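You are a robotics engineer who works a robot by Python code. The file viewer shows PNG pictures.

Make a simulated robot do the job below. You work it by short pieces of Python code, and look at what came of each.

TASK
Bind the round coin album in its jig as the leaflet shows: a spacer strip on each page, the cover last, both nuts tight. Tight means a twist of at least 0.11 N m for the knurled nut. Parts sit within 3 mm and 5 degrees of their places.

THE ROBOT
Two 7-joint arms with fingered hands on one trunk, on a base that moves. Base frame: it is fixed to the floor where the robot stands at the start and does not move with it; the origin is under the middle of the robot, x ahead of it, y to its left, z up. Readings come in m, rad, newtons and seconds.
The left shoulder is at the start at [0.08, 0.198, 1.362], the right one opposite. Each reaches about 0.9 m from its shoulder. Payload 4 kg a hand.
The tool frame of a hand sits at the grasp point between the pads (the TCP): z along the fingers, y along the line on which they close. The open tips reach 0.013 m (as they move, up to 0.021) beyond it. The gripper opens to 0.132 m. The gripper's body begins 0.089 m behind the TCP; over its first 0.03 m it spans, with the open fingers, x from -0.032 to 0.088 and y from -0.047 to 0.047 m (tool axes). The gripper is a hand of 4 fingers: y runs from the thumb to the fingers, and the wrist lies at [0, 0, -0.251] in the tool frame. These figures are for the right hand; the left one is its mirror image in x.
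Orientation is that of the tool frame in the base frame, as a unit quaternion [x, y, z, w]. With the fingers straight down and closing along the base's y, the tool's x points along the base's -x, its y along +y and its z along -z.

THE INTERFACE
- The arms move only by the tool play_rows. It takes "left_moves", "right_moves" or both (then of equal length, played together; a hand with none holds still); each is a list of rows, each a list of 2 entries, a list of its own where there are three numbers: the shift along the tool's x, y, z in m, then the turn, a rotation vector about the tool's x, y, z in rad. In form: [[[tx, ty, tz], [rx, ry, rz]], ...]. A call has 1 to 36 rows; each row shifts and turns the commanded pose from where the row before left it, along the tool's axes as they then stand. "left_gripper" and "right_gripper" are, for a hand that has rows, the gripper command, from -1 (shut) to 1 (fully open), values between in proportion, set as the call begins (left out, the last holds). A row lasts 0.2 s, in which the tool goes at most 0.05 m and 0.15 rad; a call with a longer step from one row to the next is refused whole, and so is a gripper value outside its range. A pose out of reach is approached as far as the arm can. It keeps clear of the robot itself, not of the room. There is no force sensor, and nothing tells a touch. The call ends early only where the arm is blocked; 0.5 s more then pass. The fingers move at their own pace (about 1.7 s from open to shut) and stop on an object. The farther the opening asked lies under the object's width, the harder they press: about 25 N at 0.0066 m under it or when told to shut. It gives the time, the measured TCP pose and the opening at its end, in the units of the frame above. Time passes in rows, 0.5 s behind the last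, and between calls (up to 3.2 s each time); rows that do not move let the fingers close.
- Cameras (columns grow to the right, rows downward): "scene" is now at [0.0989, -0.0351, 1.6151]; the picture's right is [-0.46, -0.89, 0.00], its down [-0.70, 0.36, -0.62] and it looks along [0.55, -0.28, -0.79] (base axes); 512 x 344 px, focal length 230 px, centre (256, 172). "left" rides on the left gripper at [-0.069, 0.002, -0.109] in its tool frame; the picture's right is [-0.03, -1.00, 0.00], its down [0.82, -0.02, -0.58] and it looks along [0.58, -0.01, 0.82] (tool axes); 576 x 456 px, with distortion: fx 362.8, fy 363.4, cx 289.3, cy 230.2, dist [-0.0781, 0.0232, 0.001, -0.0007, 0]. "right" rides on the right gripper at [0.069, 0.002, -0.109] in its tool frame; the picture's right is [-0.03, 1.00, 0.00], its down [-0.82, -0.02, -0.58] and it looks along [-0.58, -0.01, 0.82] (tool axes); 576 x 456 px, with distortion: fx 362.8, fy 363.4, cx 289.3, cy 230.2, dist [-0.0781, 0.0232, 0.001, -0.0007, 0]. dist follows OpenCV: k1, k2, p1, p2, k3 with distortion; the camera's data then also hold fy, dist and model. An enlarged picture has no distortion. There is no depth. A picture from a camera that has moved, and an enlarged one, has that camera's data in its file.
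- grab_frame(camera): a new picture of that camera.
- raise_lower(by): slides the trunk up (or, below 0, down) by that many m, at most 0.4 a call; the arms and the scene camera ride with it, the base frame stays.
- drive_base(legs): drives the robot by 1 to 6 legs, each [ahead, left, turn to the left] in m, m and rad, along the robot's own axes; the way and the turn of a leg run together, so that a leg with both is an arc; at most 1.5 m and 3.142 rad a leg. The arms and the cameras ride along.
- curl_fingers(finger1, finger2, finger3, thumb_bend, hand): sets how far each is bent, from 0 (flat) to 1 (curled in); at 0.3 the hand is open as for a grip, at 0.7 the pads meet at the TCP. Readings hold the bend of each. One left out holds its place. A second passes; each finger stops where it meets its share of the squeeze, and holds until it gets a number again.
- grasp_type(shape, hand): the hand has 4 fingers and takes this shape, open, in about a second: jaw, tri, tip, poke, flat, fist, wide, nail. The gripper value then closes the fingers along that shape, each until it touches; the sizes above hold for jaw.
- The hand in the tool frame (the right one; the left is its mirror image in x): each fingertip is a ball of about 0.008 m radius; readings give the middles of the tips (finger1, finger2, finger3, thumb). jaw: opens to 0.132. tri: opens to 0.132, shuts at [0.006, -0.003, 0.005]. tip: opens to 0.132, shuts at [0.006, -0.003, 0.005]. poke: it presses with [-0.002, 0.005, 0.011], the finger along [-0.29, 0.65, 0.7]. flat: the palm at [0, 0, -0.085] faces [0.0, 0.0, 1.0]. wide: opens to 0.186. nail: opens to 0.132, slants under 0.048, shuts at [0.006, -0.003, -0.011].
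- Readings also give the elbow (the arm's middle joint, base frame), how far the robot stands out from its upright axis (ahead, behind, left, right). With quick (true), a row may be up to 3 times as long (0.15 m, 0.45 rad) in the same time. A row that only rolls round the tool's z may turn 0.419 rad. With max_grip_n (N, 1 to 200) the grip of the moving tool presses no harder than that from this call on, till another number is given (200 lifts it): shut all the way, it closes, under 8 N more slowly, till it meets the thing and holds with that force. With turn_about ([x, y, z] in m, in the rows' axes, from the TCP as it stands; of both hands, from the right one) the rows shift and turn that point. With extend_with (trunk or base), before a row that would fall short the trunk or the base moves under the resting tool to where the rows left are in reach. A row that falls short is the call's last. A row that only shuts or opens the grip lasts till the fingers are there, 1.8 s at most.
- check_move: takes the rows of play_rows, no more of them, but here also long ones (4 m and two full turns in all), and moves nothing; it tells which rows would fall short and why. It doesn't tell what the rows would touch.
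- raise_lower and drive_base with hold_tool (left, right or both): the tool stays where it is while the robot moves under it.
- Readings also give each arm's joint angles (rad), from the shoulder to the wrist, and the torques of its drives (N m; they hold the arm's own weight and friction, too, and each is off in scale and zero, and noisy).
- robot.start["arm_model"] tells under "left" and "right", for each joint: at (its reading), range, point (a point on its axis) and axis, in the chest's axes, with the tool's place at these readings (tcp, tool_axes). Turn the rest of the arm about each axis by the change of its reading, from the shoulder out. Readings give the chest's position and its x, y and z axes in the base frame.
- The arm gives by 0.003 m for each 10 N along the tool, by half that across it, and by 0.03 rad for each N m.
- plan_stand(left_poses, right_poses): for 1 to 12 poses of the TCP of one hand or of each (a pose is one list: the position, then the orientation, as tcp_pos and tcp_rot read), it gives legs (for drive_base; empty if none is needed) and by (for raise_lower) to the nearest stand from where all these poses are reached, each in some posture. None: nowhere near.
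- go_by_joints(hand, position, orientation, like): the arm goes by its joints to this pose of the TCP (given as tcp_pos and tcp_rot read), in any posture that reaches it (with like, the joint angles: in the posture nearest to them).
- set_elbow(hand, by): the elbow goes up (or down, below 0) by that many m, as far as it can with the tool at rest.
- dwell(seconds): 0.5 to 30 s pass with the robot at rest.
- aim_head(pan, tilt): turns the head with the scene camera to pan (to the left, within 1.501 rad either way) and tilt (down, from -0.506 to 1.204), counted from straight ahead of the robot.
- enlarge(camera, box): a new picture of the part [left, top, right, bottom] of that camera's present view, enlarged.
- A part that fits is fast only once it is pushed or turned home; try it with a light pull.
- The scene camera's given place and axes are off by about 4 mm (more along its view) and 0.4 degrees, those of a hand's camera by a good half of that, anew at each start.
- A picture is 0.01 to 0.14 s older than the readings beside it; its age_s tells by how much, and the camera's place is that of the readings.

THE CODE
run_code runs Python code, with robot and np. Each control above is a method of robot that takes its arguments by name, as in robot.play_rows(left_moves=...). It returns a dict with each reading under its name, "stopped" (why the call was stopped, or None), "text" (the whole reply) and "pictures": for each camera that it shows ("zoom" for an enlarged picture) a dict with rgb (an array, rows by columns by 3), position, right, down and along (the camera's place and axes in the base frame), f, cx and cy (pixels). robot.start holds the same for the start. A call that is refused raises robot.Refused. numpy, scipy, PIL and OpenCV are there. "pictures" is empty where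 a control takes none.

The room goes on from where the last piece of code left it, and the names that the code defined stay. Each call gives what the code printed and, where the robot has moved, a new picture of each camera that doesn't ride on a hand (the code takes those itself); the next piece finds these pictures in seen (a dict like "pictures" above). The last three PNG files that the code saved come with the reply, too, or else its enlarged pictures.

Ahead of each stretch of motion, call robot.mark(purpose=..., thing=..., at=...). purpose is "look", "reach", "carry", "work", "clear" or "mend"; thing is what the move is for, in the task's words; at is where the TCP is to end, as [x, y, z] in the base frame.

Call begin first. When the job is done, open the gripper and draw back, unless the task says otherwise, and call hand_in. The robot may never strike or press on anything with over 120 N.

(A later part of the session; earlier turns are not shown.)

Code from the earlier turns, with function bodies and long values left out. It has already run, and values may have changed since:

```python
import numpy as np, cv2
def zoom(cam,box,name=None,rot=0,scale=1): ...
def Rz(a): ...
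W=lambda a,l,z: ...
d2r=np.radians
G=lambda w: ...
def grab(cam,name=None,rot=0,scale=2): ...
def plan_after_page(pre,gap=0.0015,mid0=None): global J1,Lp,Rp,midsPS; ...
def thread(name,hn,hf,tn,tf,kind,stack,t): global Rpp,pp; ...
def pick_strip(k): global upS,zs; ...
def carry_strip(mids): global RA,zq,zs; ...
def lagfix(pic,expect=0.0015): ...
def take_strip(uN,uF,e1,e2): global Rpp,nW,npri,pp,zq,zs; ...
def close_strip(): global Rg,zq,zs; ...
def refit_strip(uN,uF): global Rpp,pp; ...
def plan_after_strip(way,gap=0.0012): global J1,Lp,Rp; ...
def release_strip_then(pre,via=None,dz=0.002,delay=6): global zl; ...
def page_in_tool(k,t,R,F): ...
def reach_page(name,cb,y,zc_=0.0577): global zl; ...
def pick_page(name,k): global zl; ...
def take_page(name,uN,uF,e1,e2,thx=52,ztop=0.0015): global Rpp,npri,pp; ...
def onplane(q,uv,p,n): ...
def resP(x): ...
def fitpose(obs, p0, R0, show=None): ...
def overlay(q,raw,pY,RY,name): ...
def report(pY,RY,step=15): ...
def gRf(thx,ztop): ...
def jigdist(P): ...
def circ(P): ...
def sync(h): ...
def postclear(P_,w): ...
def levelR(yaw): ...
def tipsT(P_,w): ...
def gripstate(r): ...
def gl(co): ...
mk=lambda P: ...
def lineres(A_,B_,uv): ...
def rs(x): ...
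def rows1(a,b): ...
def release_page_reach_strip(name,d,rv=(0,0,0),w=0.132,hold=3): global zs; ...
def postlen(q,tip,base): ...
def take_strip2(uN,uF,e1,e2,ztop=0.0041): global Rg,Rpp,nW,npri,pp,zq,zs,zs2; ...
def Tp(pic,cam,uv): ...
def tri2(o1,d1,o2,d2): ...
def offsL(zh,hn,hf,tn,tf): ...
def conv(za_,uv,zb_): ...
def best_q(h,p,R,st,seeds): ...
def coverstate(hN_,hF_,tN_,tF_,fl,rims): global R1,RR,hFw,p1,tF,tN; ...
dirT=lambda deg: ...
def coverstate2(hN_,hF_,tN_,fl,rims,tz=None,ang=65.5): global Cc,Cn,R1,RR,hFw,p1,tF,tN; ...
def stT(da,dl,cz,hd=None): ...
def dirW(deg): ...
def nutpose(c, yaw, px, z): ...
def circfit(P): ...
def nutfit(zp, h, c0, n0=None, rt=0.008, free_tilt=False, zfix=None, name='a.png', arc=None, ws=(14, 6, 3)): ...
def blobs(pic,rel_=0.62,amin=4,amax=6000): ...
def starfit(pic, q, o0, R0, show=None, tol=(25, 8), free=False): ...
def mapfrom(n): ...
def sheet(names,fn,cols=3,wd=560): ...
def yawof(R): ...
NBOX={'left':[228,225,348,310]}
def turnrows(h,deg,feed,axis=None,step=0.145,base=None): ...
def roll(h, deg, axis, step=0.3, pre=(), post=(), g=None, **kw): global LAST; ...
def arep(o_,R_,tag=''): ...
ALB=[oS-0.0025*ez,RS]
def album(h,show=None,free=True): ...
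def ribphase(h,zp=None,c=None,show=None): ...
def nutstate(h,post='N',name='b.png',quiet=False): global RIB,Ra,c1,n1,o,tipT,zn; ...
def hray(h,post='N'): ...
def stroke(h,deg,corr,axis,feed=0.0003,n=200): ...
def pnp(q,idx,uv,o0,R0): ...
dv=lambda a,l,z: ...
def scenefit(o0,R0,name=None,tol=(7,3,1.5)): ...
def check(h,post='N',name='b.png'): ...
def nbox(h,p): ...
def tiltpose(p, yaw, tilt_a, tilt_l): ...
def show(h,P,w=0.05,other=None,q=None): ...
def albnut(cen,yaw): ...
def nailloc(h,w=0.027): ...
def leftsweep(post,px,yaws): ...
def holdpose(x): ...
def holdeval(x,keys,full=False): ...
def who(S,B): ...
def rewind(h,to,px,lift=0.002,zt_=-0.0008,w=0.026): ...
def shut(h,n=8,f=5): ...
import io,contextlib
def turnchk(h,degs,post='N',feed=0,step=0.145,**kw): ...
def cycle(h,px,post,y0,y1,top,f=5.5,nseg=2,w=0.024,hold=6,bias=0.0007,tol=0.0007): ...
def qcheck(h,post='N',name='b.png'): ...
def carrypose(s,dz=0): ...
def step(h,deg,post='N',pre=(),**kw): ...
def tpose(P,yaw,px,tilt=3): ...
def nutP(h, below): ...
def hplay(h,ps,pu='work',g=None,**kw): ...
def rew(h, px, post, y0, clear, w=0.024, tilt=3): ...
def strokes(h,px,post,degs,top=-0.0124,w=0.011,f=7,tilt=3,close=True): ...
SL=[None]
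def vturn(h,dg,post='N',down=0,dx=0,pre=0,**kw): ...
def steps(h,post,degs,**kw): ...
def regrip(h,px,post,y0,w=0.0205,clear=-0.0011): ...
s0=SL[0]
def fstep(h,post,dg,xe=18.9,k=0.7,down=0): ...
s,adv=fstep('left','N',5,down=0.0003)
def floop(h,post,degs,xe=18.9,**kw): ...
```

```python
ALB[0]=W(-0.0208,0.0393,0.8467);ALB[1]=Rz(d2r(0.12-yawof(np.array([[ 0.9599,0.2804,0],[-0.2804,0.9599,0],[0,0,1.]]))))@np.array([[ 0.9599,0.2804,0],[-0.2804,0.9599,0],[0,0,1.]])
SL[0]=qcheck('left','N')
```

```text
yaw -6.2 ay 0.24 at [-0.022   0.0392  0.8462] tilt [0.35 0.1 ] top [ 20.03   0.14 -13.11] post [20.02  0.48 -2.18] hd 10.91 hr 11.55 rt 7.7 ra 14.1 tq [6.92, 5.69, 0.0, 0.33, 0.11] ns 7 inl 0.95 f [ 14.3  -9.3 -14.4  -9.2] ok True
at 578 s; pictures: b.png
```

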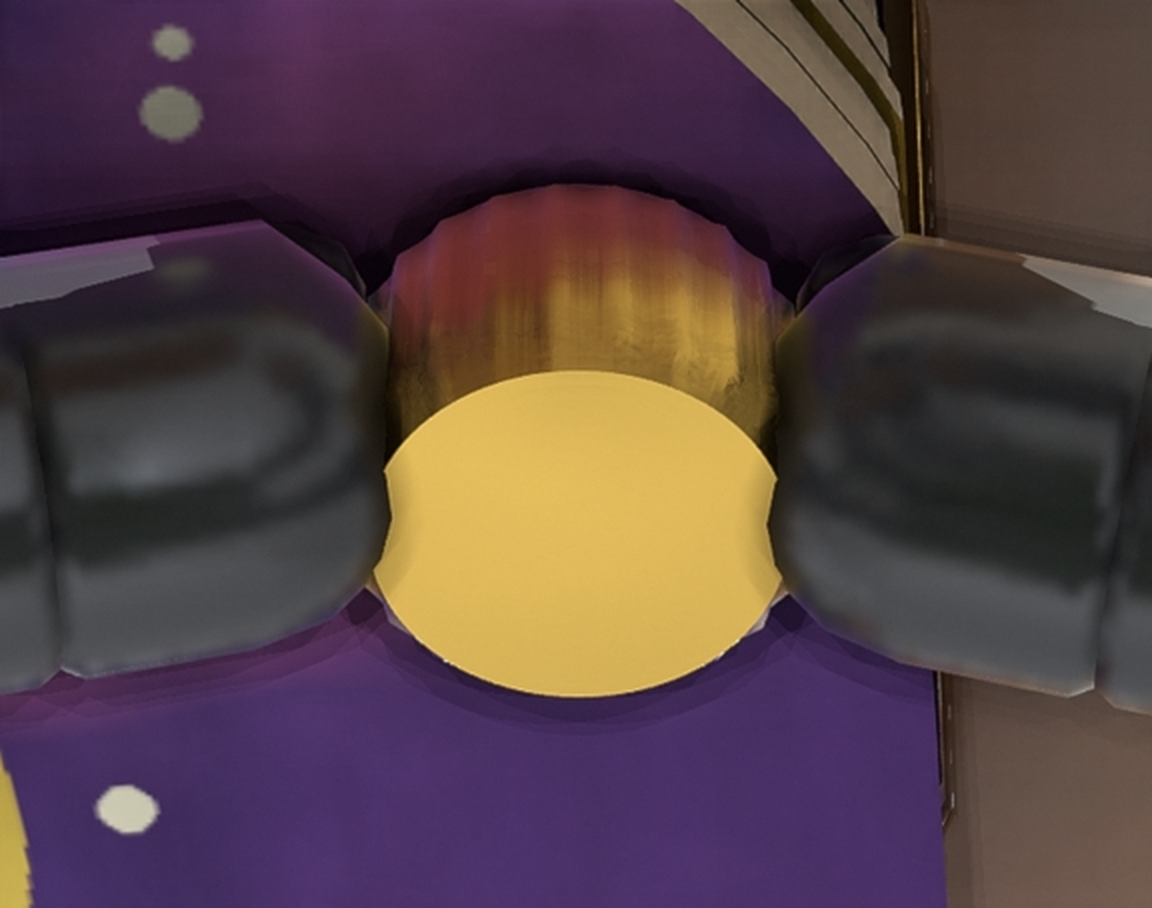

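```python
qcheck0=qcheck
def qcheck(h,post='N',name='b.png'):
    A0=[ALB[0].copy(),ALB[1].copy()]
    buf=io.StringIO()
    with contextlib.redirect_stdout(buf):s=qcheck0(h,post,name)
    if s['inl']<0.8 or s['ns']<6:
        best=(s['inl']+0.02*s['ns'],s,buf.getvalue(),[ALB[0].copy(),ALB[1].copy()])
        for da,dy in [(0,0),(0.001,-1),(-0.001,1),(0.001,0),(-0.001,0)]:
            ALB[0]=A0[0]+dv(da,0,0);ALB[1]=Rz(d2r(dy))@A0[1];buf=io.StringIO()
            with contextlib.redirect_stdout(buf):s=qcheck0(h,post,name)
            if s['inl']>=0.8 and s['ns']>=6:break
        else:print('(poor fit)')
    print(buf.getvalue(),end='');return s
floop('left','N',[6,6,6,6,6])
```

```text
yaw -12.1 ay -0.14 at [-0.021  0.039  0.846] tilt [0.04 0.05] top [ 18.49   0.3  -13.21] post [18.61  0.87 -1.95] hd 11.25 hr 11.7 rt 5.1 ra 2.1 tq [6.27, 5.24, -0.18, -0.25, 0.16] ns 10 inl 0.98 f [ 14.3  -9.3 -14.4  -9.2] ok True
   dx 0.79 nut advanced 3.0 album 0.4 slip 2.6 of 6
yaw -18.1 ay -2.14 at [-0.0213  0.0402  0.8457] tilt [0.33 0.28] top [ 20.01  -0.5  -13.33] post [19.53 -0.28 -2.9 ] hd 10.4 hr 11.54 rt 7.8 ra 8.8 tq [6.73, 5.25, 0.24, 0.27, 0.14] ns 11 inl 0.97 f [ 14.3  -9.3 -14.4  -9.2] ok True
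   dx -0.29 nut advanced 6.7 album 2.0 slip -2.7 of 6
yaw -24.3 ay -2.95 at [-0.0216  0.0407  0.8478] tilt [0.09 0.04] top [ 20.09  -0.61 -13.14] post [19.3  -1.05 -2.35] hd 10.74 hr 12.27 rt 7.5 ra 13.9 tq [6.51, 5.48, 0.3, 0.07, 0.14] ns 14 inl 0.97 f [ 14.3  -9.3 -14.4  -9.2] ok True
   dx 0.78 nut advanced 5.1 album 0.8 slip 0.3 of 6
yaw -30.1 ay -2.86 at [-0.0207  0.0411  0.8459] tilt [0.53 0.04] top [ 17.44  -0.36 -13.34] post [17.1  -0.72 -2.42] hd 10.9 hr 11.81 rt 7.2 ra 4.4 tq [5.95, 5.4, -0.15, -0.21, 0.27] ns 12 inl 0.96 f [ 14.3  -9.3 -14.4  -9.2] ok True
   dx 0.83 nut advanced 5.5 album -0.1 slip 0.3 of 6
yaw -35.9 ay -2.5 at [-0.0215  0.0415  0.8466] tilt [0.35 0.26] top [ 17.78  -0.79 -13.77] post [17.24 -1.44 -3.43] hd 10.31 hr 11.5 rt 9.4 ra 12.8 tq [6.46, 5.19, -0.3, -0.37, 0.13] ns 10 inl 0.92 f [ 13.  -10.5 -14.4  -9.2] ok True
   dx -1.02 nut advanced 8.4 album -0.4 slip -2.2 of 6
total 28.7
at 584 s; pictures: scene, b.png
```

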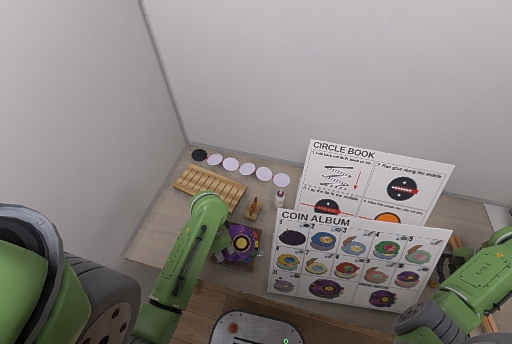

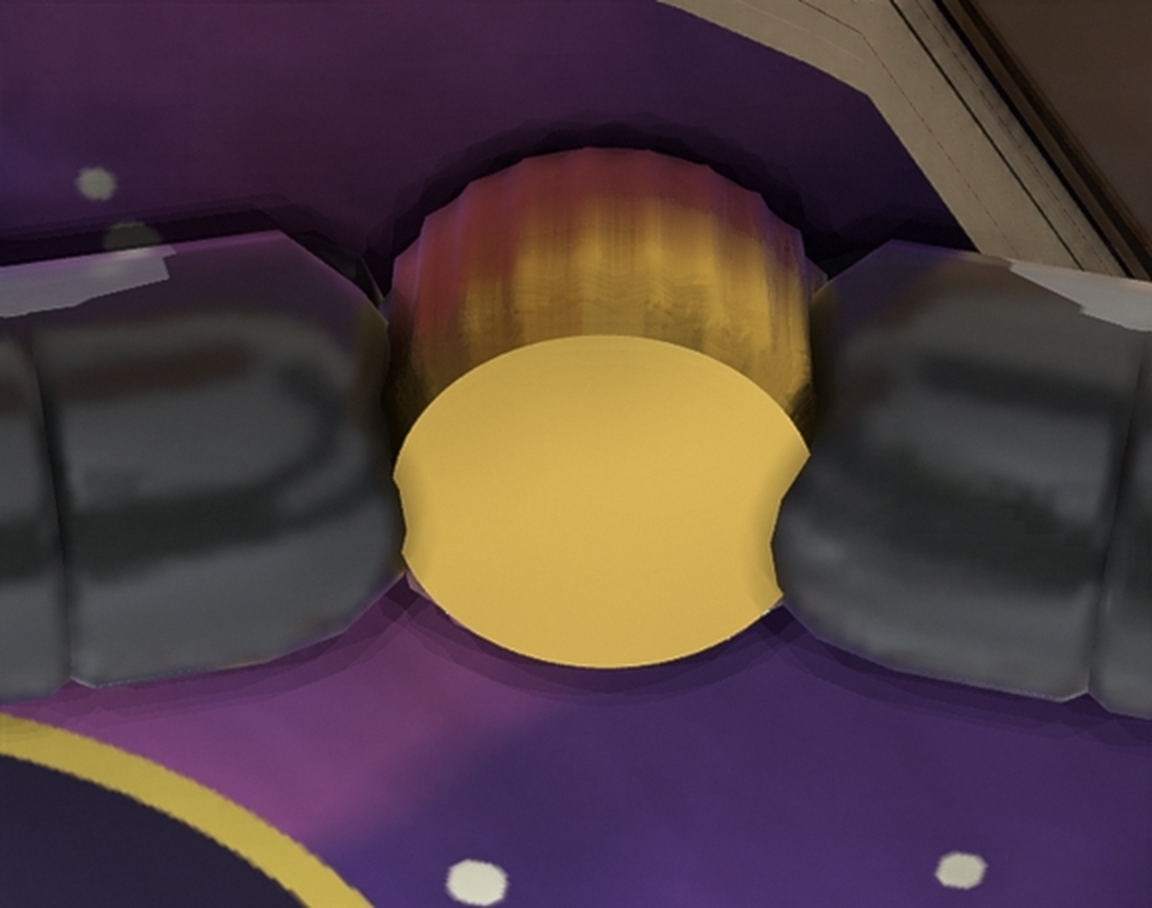

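```python
floop('left','N',[6,6,6,6],k=0.5)
```

```text
yaw -42.4 ay -1.71 at [-0.0236  0.0412  0.8467] tilt [0.36 0.33] top [ 17.35  -0.2  -13.87] post [16.51 -0.74 -3.68] hd 10.14 hr 11.75 rt 10.3 ra 5.9 tq [7.26, 5.98, -0.82, -0.44, 0.22] ns 9 inl 0.92 f [ 13.9 -11.1 -12.9 -11.1] ok True
   dx -0.56 nut advanced 8.1 album -0.8 slip -0.9 of 6
yaw -48.2 ay -1.97 at [-0.0232  0.0437  0.8468] tilt [0.37 0.07] top [ 18.75  -0.92 -13.78] post [17.89 -1.18 -3.61] hd 10.13 hr 11.61 rt 12.4 ra 13.6 tq [6.76, 5.9, -0.29, -0.19, 0.22] ns 10 inl 0.96 f [ 13.9 -11.1 -13.9  -9.7] ok True
   dx -0.77 nut advanced 7.7 album 0.3 slip -2.1 of 6
yaw -54.2 ay -1.96 at [-0.0218  0.0413  0.8476] tilt [0.16 0.13] top [ 19.87  -0.94 -13.55] post [19.2  -1.44 -3.05] hd 10.45 hr 11.83 rt 10.9 ra 3.1 tq [7.15, 5.71, -0.23, -0.12, 0.25] ns 12 inl 0.93 f [ 13.  -10.6 -13.9  -9.7] ok True
   dx -0.07 nut advanced 4.5 album -0.0 slip 1.5 of 6
yaw -60.0 ay -2.81 at [-0.0195  0.0408  0.8479] tilt [0.26 0.05] top [ 20.14  -1.12 -13.46] post [19.33 -1.44 -3.03] hd 10.38 hr 11.96 rt 8.2 ra 5.5 tq [6.92, 6.03, 0.37, 0.18, 0.17] ns 12 inl 0.94 f [ 13.  -10.6 -13.9  -9.7] ok True
   dx 0.49 nut advanced 2.4 album 0.8 slip 2.7 of 6
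total 22.7
at 589 s; pictures: scene, b.png
```

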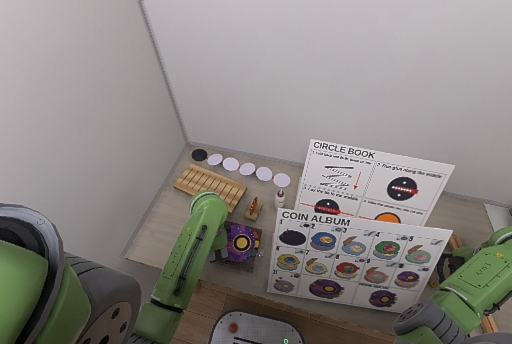

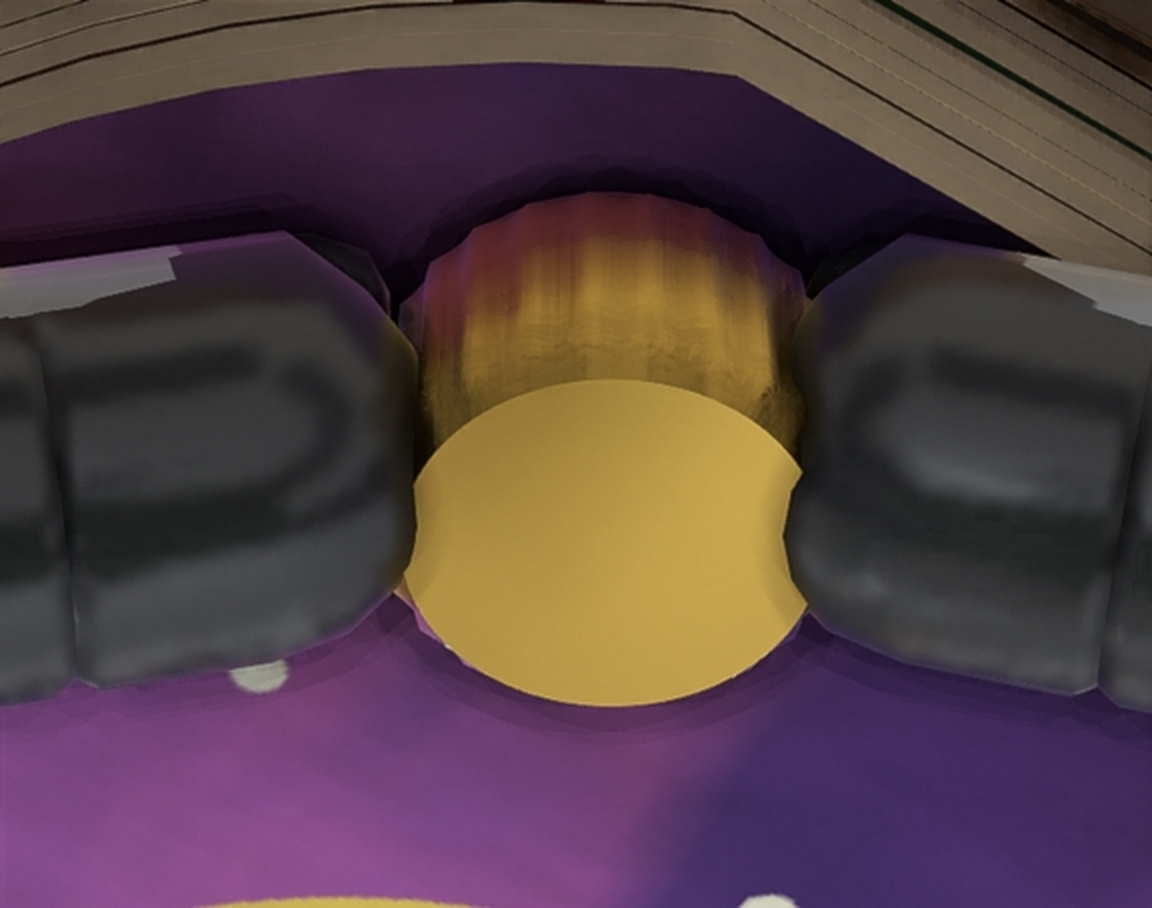

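```python
s=regrip('left',0.0188,'N',35)
```

```text
yaw 34.6 ay -2.0 at [-0.0197  0.0404  0.848 ] tilt [-0.05  0.26] top [ 18.69  -0.44 -12.38] post [18.55 -0.09 -1.82] hd 10.54 hr 11.4 rt 12.4 ra 5.7 tq [7.93, 6.71, 0.13, -0.17, 0.25] ns 10 inl 1.0 f [ 19.1 -10.4 -17.6 -10. ] ok True
yaw 34.6 ay -2.1 at [-0.0191  0.0409  0.8474] tilt [-0.02  0.21] top [ 18.85  -0.54 -11.44] post [18.77 -0.24 -0.79] hd 10.63 hr 11.37 rt 12.4 ra 5.6 tq [7.24, 6.27, 0.09, 0.0, 0.19] ns 10 inl 0.97 f [ 14.4 -10.  -16.5  -9.8] ok True
at 594 s; pictures: scene, b.png
```

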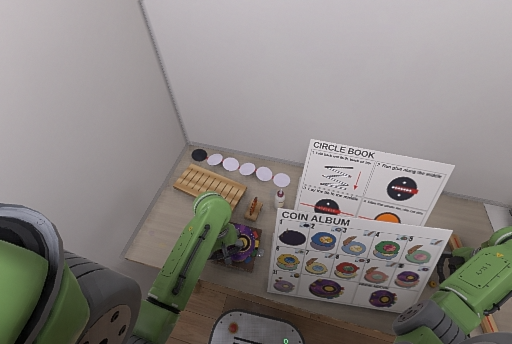

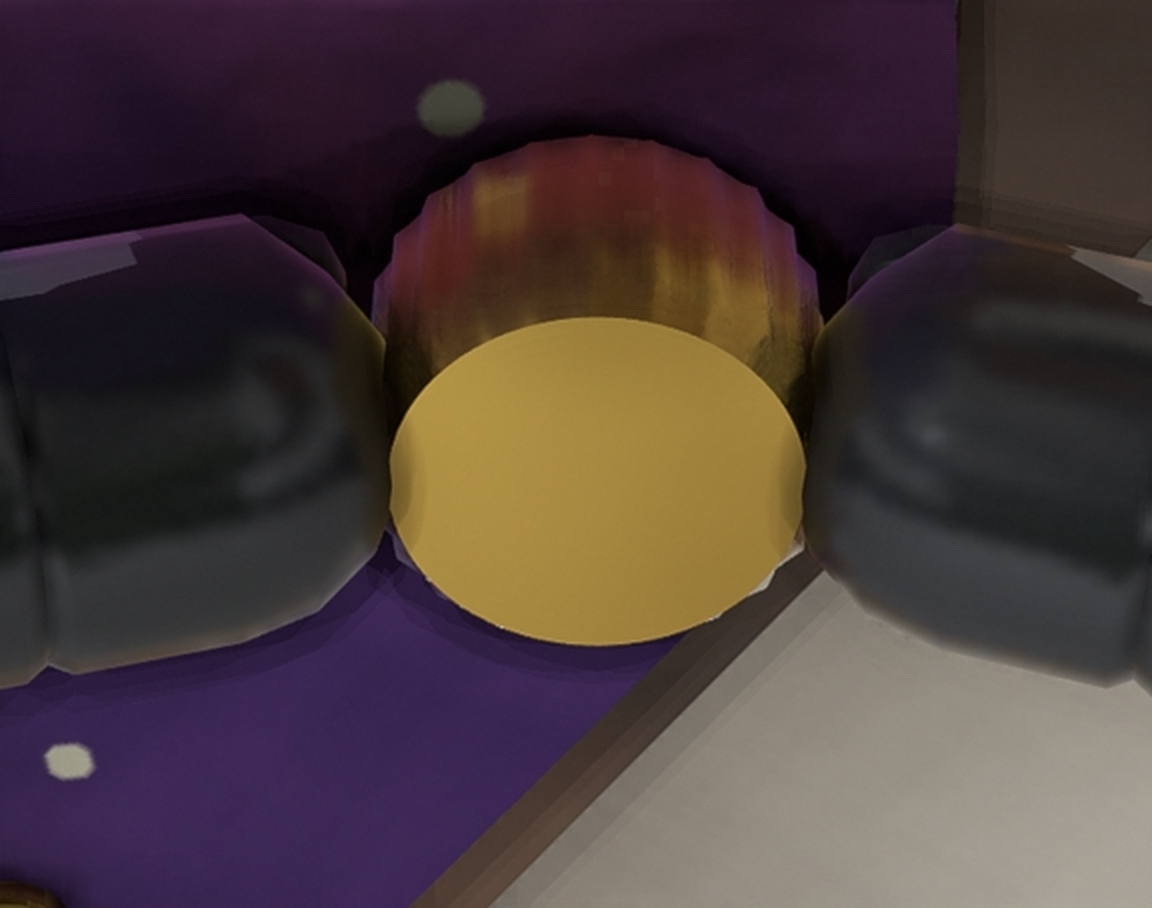

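```python
def squeeze(h,post,xe=18.8):
    s0=SL[0];dz=np.clip((s0['post'][2]+1.9)*1e-3,0,0.0015)
    s=vturn(h,3,post,down=dz,pre=1,g=G(0.0065),max_grip_n=12);print('adv',round((s['ra']-s0['ra']+3.5)%15-3.5,1))
    if s['ok'] and abs(abs(s['top'][0])-xe-0.2)<0.9:
        s0=s;s=vturn(h,5,post,down=0.0004,pre=1,g=G(0.006),max_grip_n=200);print('adv',round((s['ra']-s0['ra']+3.5)%15-3.5,1))
        return s['ok'] and abs(abs(s['top'][0])-xe)<2
    return False
if squeeze('left','N'): floop('left','N',[6,6,6,6],k=0.5)
```

```text
yaw 31.9 ay -2.3 at [-0.0204  0.0409  0.8471] tilt [0.11 0.12] top [ 18.52  -0.31 -13.22] post [18.34 -0.07 -2.76] hd 10.44 hr 11.29 rt 9.9 ra 5.7 tq [7.47, 6.45, 0.22, -0.09, 0.1] ns 10 inl 0.93 f [ 13.6 -10.6 -14.1 -10.6] ok True
adv 0.1
yaw 26.8 ay -2.44 at [-0.0212  0.0403  0.8467] tilt [-0.11  0.44] top [ 19.64   0.03 -12.78] post [19.39 -0.32 -2.08] hd 10.68 hr 11.54 rt 6.7 ra 7.4 tq [6.94, 5.73, 0.09, 0.12, 0.25] ns 10 inl 0.91 f [ 14.  -10.1 -13.9  -9.8] ok True
adv 1.7
yaw 20.8 ay -2.62 at [-0.0204  0.0415  0.8475] tilt [0.2  0.29] top [ 19.96  -0.56 -13.23] post [19.74 -0.4  -2.58] hd 10.63 hr 11.48 rt 6.3 ra 12.8 tq [7.33, 6.08, 0.08, 0.4, 0.22] ns 9 inl 0.95 f [ 14.  -10.1 -13.9  -9.8] ok True
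   dx 0.37 nut advanced 5.4 album 0.2 slip 0.4 of 6
yaw 14.7 ay -3.42 at [-0.0204  0.0409  0.8471] tilt [0.33 0.1 ] top [ 20.55  -0.39 -12.97] post [20.12 -0.59 -2.69] hd 10.26 hr 11.38 rt 5.9 ra 2.7 tq [7.14, 5.91, 0.04, 0.3, 0.12] ns 8 inl 0.89 f [ 12.8 -10.2 -13.9  -9.8] ok True
   dx 0.53 nut advanced 4.9 album 0.8 slip 0.4 of 6
CHANGE
total 10.3
at 598 s; pictures: scene, b.png
```

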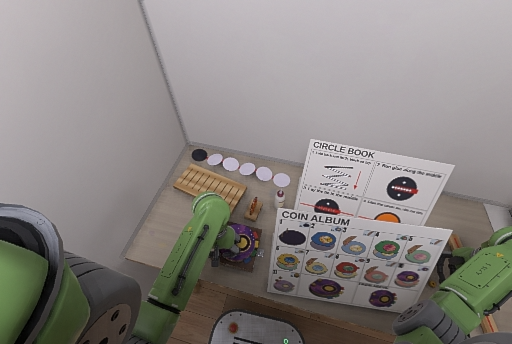

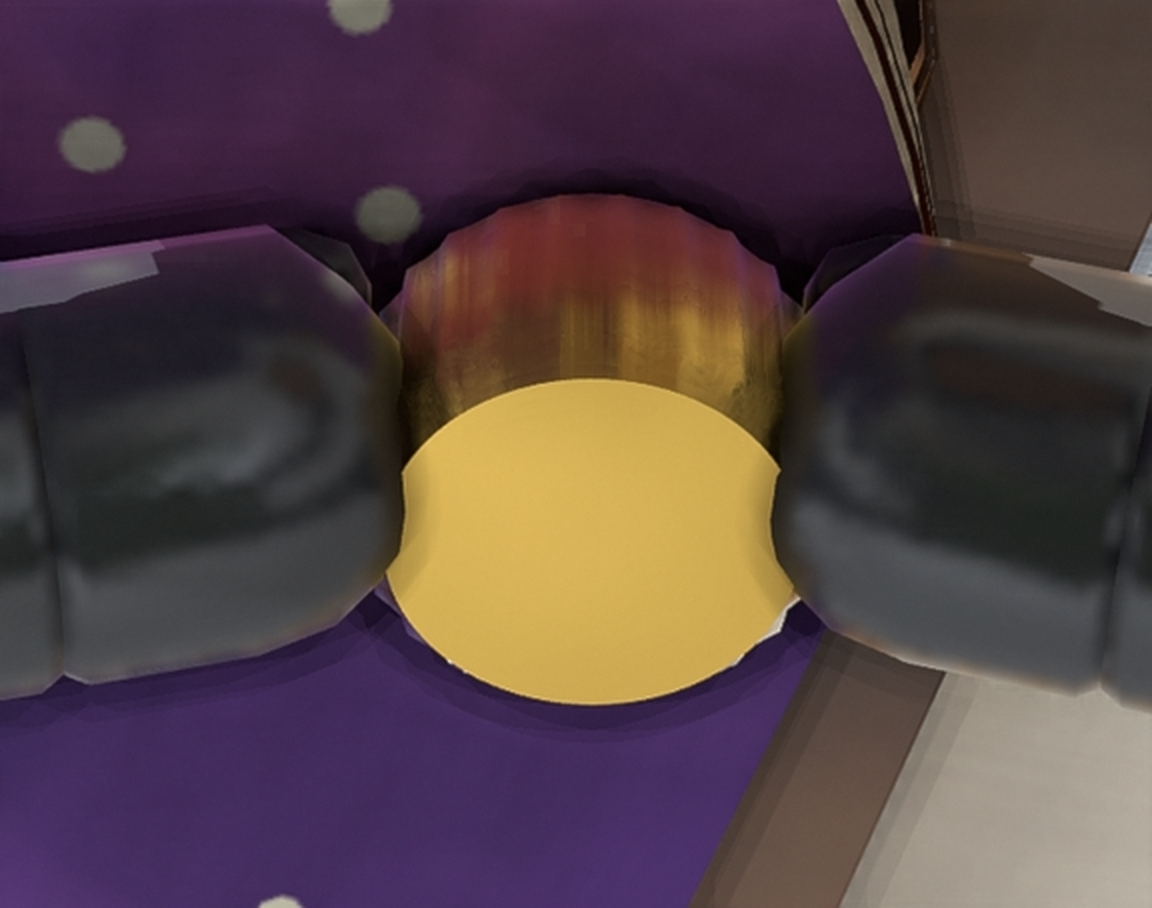

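```python
def floop(h,post,degs,xe=18.9,ymax=3.9,**kw):
    tot=0;advs=[]
    for dg in degs:
        s,adv=fstep(h,post,dg,xe,**kw);tot+=adv;advs.append(adv)
        if not s['ok'] or abs(abs(s['top'][0])-xe)>2.1 or np.abs(s['tilt']).max()>1.0 or abs(s['ay'])>ymax:print('CHANGE');break
        if len(advs)>=2 and advs[-1]+advs[-2]<2.5:print('stuck');break
    print('total',round(tot,1));return tot
floop('left','N',[6,6,6,6,6],k=0.5)
```

```text
yaw 8.8 ay -3.91 at [-0.0211  0.0407  0.8458] tilt [0.31 0.02] top [ 16.93  -0.49 -12.5 ] post [16.82 -1.02 -2.05] hd 10.44 hr 11.12 rt 7.2 ra 9.5 tq [6.52, 5.32, 0.49, 0.06, 0.19] ns 8 inl 0.9 f [ 12.8 -10.2 -13.9  -9.8] ok True
   dx 0.83 nut advanced 6.8 album 0.5 slip -1.3 of 6
CHANGE
total 6.8
at 599 s; pictures: scene, b.png
```

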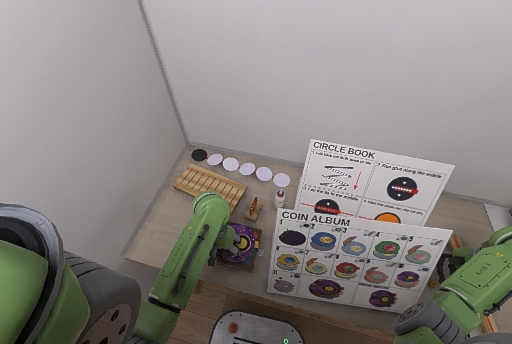

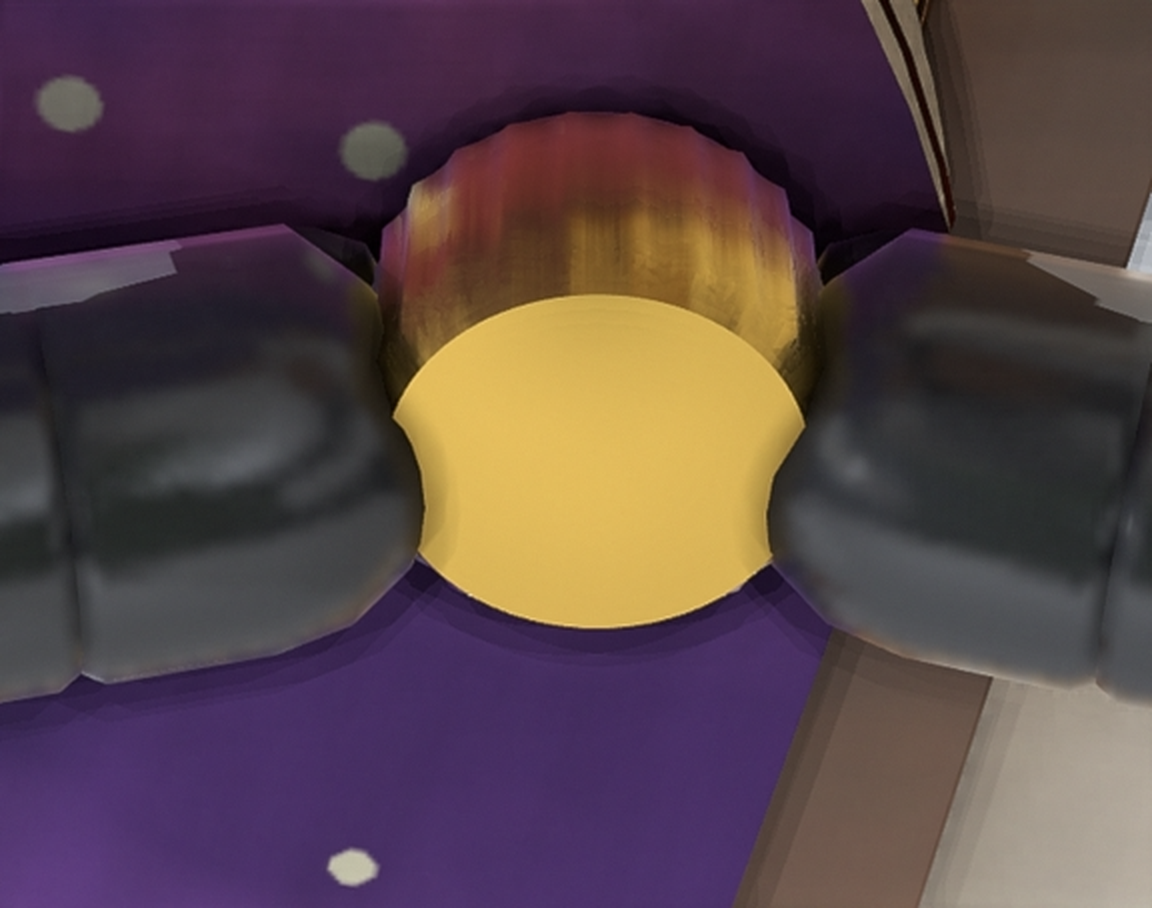

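```python
zoom('scene',[205,215,275,275],'s.png',0,2)
pic=grab('left');from PIL import Image
Image.fromarray(pic['rgb']).resize((1152,912),Image.BICUBIC).save('a.png')
```

```text
at 599 s; pictures: s.png, a.png
```

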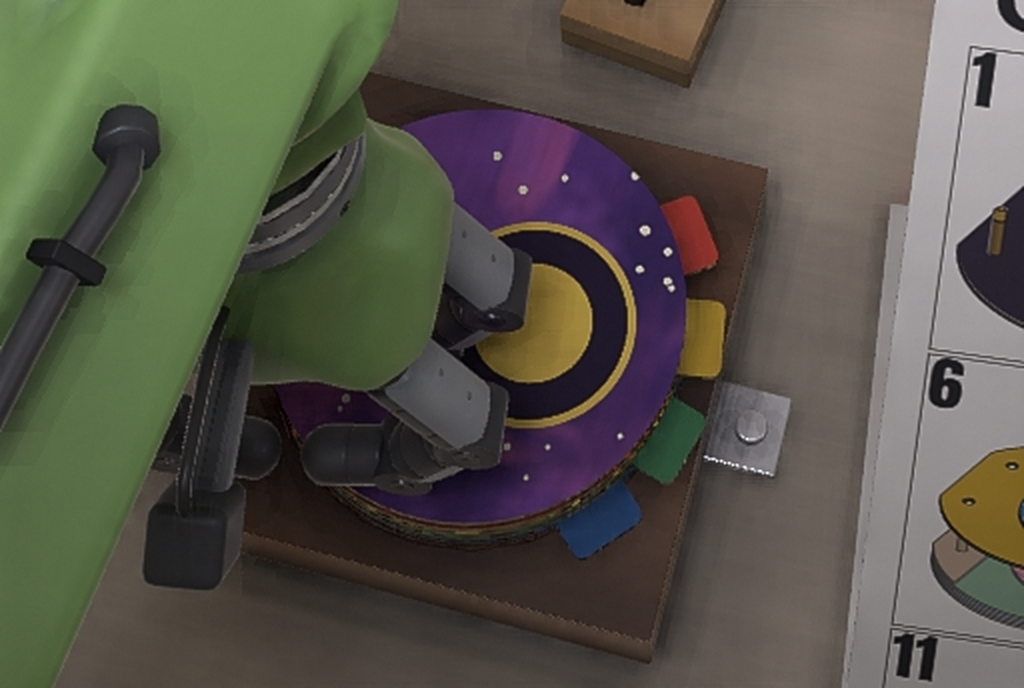

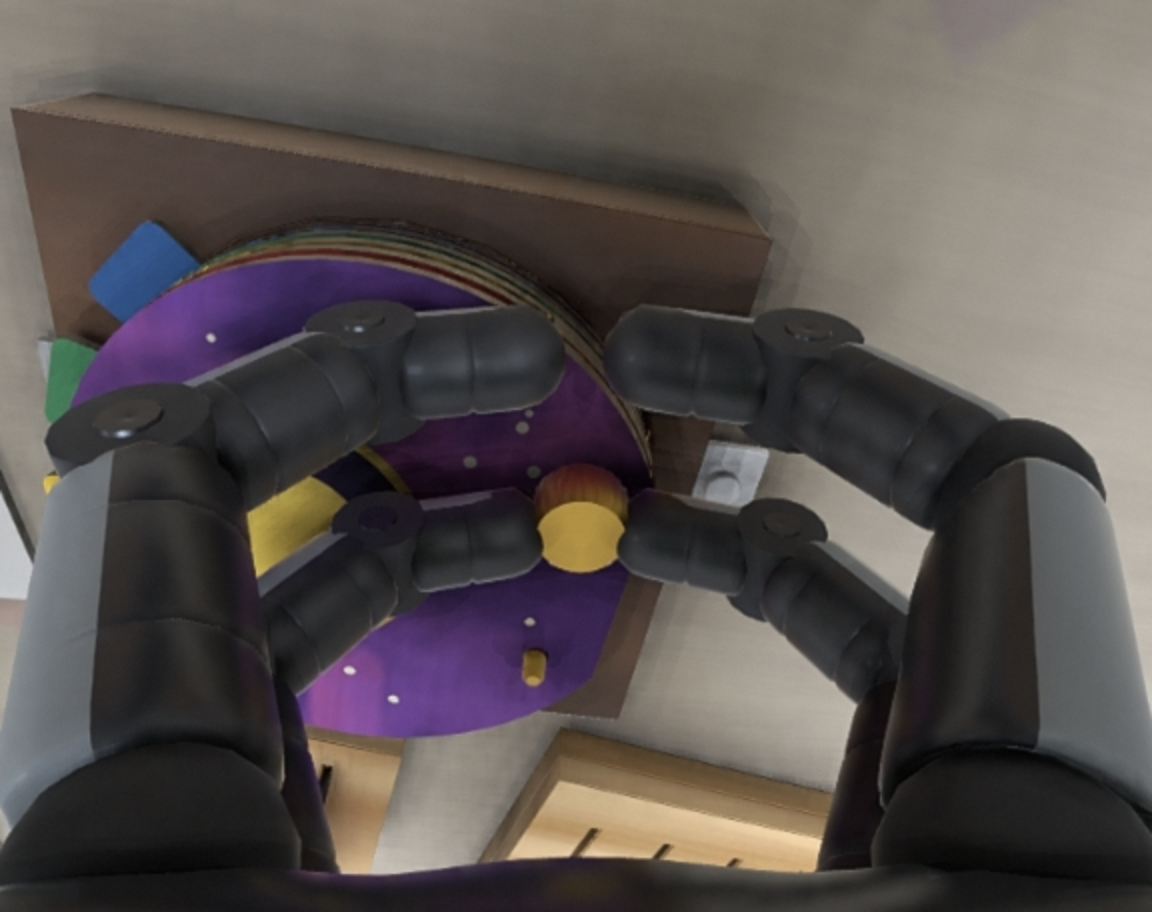

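```python
floop('left','N',[6,6,6,6,6],k=0.3,ymax=4.4)
```

```text
yaw 2.8 ay -3.62 at [-0.0193  0.0417  0.8464] tilt [-0.11  0.04] top [ 20.15  -0.74 -12.23] post [19.93 -0.77 -1.68] hd 10.53 hr 11.41 rt 4.6 ra 13.2 tq [7.13, 5.77, 0.27, 0.07, 0.18] ns 8 inl 0.92 f [ 12.8 -10.2 -13.9  -9.8] ok True
   dx -0.59 nut advanced 3.7 album -0.3 slip 2.6 of 6
yaw -3.4 ay -3.99 at [-0.019   0.0406  0.8466] tilt [-0.14  0.41] top [ 19.35  -0.59 -12.53] post [19.4  -0.63 -1.8 ] hd 10.72 hr 11.33 rt 5.0 ra 4.4 tq [7.04, 6.09, 0.26, 0.06, 0.16] ns 7 inl 0.94 f [ 14.5 -10.  -13.9  -9.8] ok True
   dx 0.38 nut advanced 6.2 album 0.4 slip -0.4 of 6
yaw -9.0 ay -4.4 at [-0.0192  0.042   0.8465] tilt [ 0.15 -0.1 ] top [ 18.87  -0.39 -12.93] post [19.12 -0.58 -2.02] hd 10.91 hr 11.19 rt 2.5 ra 7.1 tq [6.66, 6.01, 0.25, 0.11, 0.16] ns 7 inl 0.97 f [ 14.5 -10.  -13.9  -9.8] ok True
   dx 0.14 nut advanced 2.7 album 0.4 slip 2.5 of 6
yaw -14.9 ay -3.9 at [-0.019   0.0411  0.8454] tilt [0.03 0.48] top [ 18.94  -0.28 -12.46] post [19.49 -0.07 -1.08] hd 11.4 hr 11.42 rt 3.0 ra 14.0 tq [7.03, 5.99, 0.18, 0.05, 0.26] ns 10 inl 0.97 f [ 14.5 -10.  -13.9  -9.8] ok True
   dx -0.01 nut advanced 6.9 album -0.5 slip -0.5 of 6
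yaw -21.1 ay -3.91 at [-0.02    0.042   0.8455] tilt [0.44 0.18] top [ 19.19  -0.33 -12.51] post [18.76 -0.2  -2.19] hd 10.29 hr 11.39 rt 3.0 ra 5.2 tq [7.28, 6.08, 0.35, -0.15, 0.15] ns 12 inl 0.96 f [ 14.5 -10.  -13.9  -9.8] ok True
   dx 0.01 nut advanced 6.2 album 0.0 slip 0.0 of 6
total 25.7
at 605 s; pictures: scene, b.png
```

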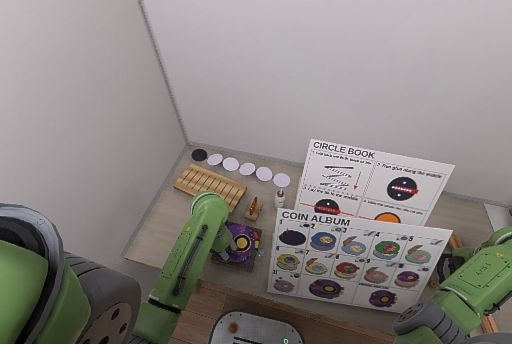

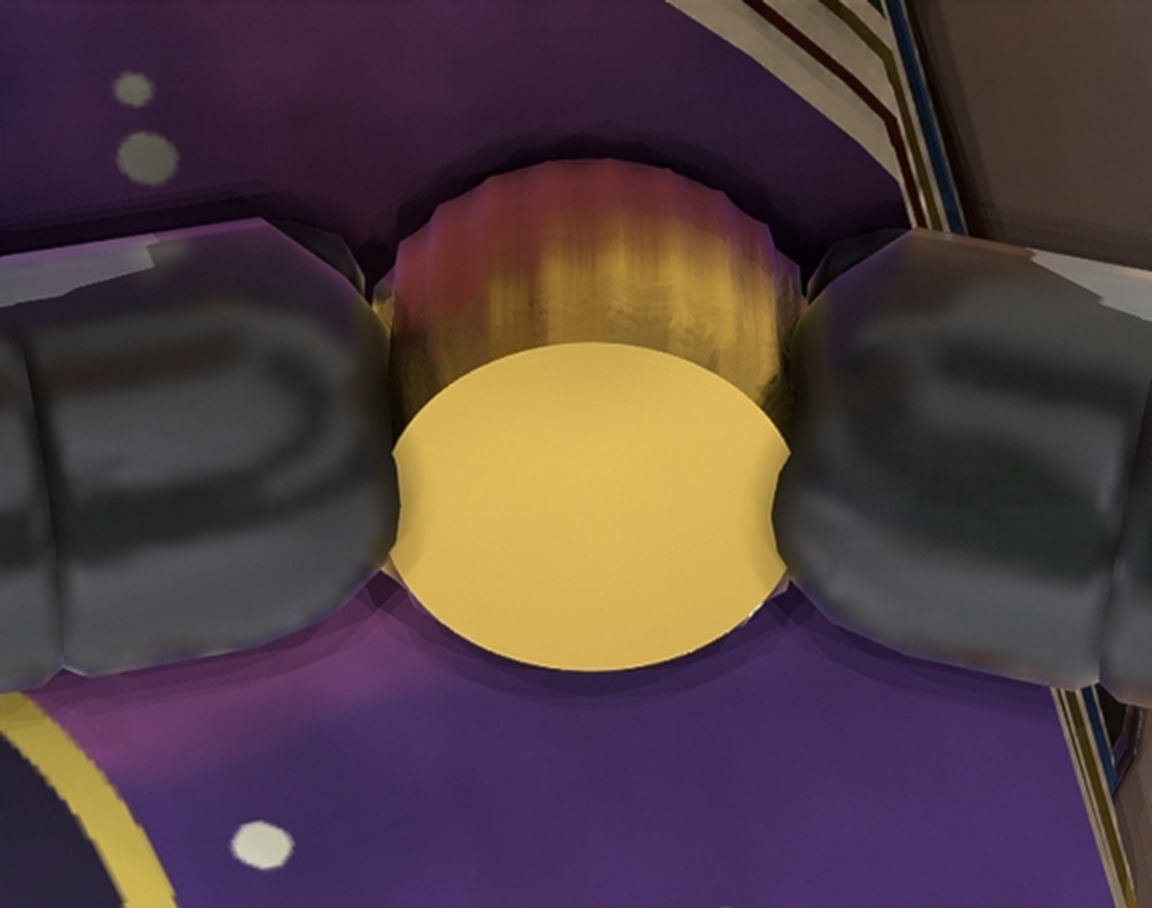

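```python
floop('left','N',[6,6,6,6,6,6],k=0.3,ymax=4.6)
```

```text
yaw -27.3 ay -4.19 at [-0.0202  0.0397  0.8466] tilt [0.35 0.19] top [ 18.91   0.26 -12.48] post [18.84  0.23 -1.98] hd 10.49 hr 11.17 rt 1.5 ra 9.6 tq [7.07, 6.33, -0.09, -0.18, 0.15] ns 14 inl 0.97 f [ 14.5 -10.  -13.9  -9.8] ok True
   dx 0.09 nut advanced 4.4 album 0.3 slip 1.5 of 6
yaw -33.0 ay -4.06 at [-0.0193  0.0414  0.8469] tilt [0.33 0.42] top [ 18.38  -0.14 -12.94] post [18.26 -0.19 -2.28] hd 10.63 hr 11.4 rt 4.1 ra 3.1 tq [7.15, 6.05, 0.09, -0.02, 0.16] ns 11 inl 0.99 f [ 14.5 -10.  -13.9  -9.8] ok True
   dx 0.0 nut advanced 8.5 album -0.1 slip -2.6 of 6
yaw -39.4 ay -4.14 at [-0.0194  0.0413  0.8465] tilt [0.4 0.2] top [ 19.7   -0.59 -12.87] post [19.25 -0.71 -2.36] hd 10.48 hr 11.61 rt 3.5 ra 8.8 tq [7.03, 5.92, 0.17, -0.04, 0.17] ns 9 inl 0.97 f [ 14.5 -10.  -13.9  -9.8] ok True
   dx -0.16 nut advanced 5.7 album 0.1 slip 0.6 of 6
yaw -45.3 ay -3.93 at [-0.0193  0.0432  0.8476] tilt [0.26 0.16] top [ 19.11  -0.24 -12.36] post [18.29 -0.22 -2.38] hd 9.93 hr 11.48 rt 2.5 ra 13.9 tq [6.91, 5.76, 0.16, 0.1, 0.21] ns 9 inl 0.98 f [ 14.5 -10.  -13.9  -9.8] ok True
   dx 0.24 nut advanced 5.1 album -0.2 slip 1.0 of 6
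yaw -51.1 ay -4.18 at [-0.0202  0.0416  0.8457] tilt [0.39 0.2 ] top [ 18.72  -0.07 -12.64] post [18.05 -0.28 -2.46] hd 10.13 hr 11.61 rt 2.2 ra 4.2 tq [6.8, 6.07, 0.26, 0.04, 0.2] ns 10 inl 0.96 f [ 14.5 -10.  -13.9  -9.8] ok True
   dx 0.06 nut advanced 5.3 album 0.2 slip 0.3 of 6
yaw -57.5 ay -4.45 at [-0.0187  0.0414  0.847 ] tilt [0.22 0.29] top [ 18.98   0.09 -12.67] post [18.3  -0.27 -2.39] hd 10.23 hr 11.73 rt 3.0 ra 11.1 tq [7.1, 6.17, 0.11, -0.01, 0.21] ns 12 inl 0.98 f [ 14.5 -10.  -13.9  -9.8] ok True
   dx -0.05 nut advanced 6.9 album 0.3 slip -0.8 of 6
total 35.9
at 612 s; pictures: scene, b.png
```

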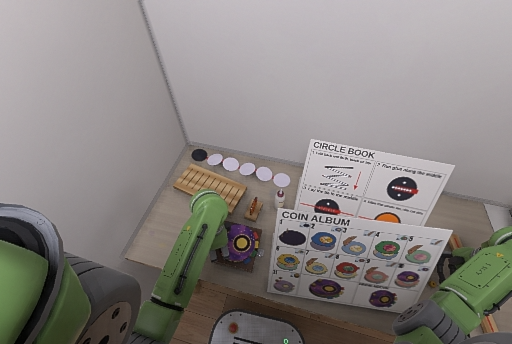

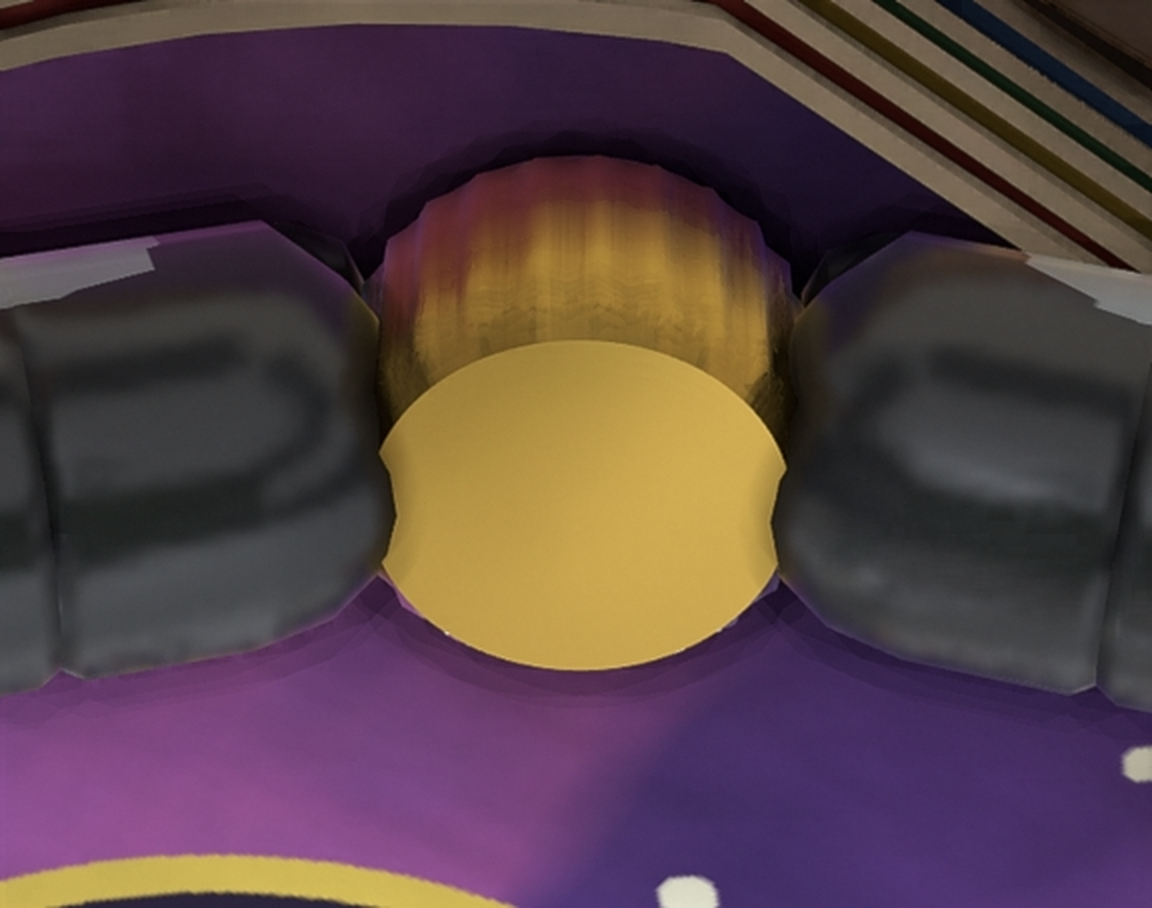

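```python
s=regrip('left',0.0188,'N',35)
```

```text
yaw 34.6 ay -2.53 at [-0.0188  0.0412  0.8468] tilt [0.03 0.24] top [ 19.38  -0.39 -12.42] post [19.32 -0.17 -1.92] hd 10.48 hr 11.22 rt 3.0 ra 10.8 tq [8.1, 6.69, 0.04, -0.15, 0.22] ns 10 inl 0.99 f [ 17.6 -11.1 -17.9 -10.9] ok True
yaw 34.6 ay -3.77 at [-0.0192  0.0416  0.8463] tilt [0.31 0.19] top [ 18.73  -0.25 -11.9 ] post [18.87 -0.41 -1.24] hd 10.65 hr 11.14 rt 3.3 ra 9.9 tq [7.43, 5.74, 0.18, 0.05, 0.21] ns 10 inl 0.96 f [ 15.1 -11.  -15.3  -9.7] ok True
at 617 s; pictures: scene, b.png
```

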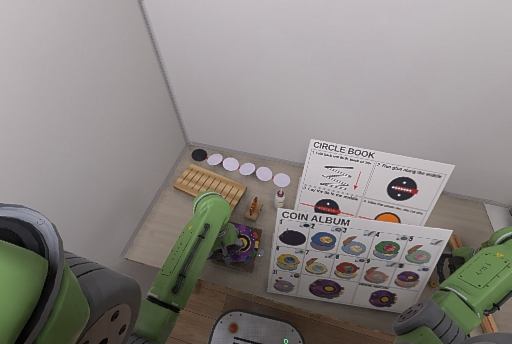

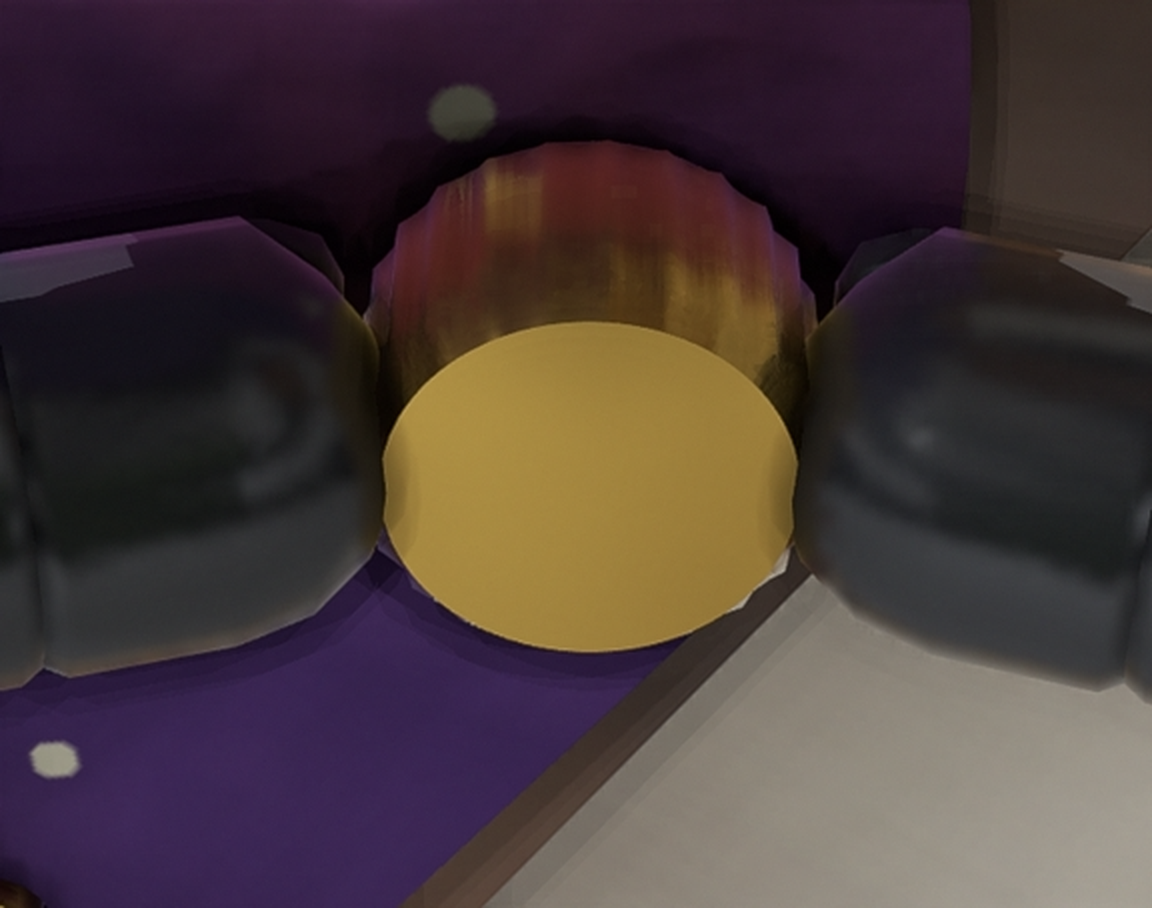

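```python
print(NBOX)
zoom('right',NBOX['right'],'a.png',0,2);zoom('left',NBOX['left'],'b.png',0,2)
```

```text
{'left': [228, 225, 348, 310], 'right': [238, 213, 348, 297]}
at 617 s; pictures: a.png, b.png
```

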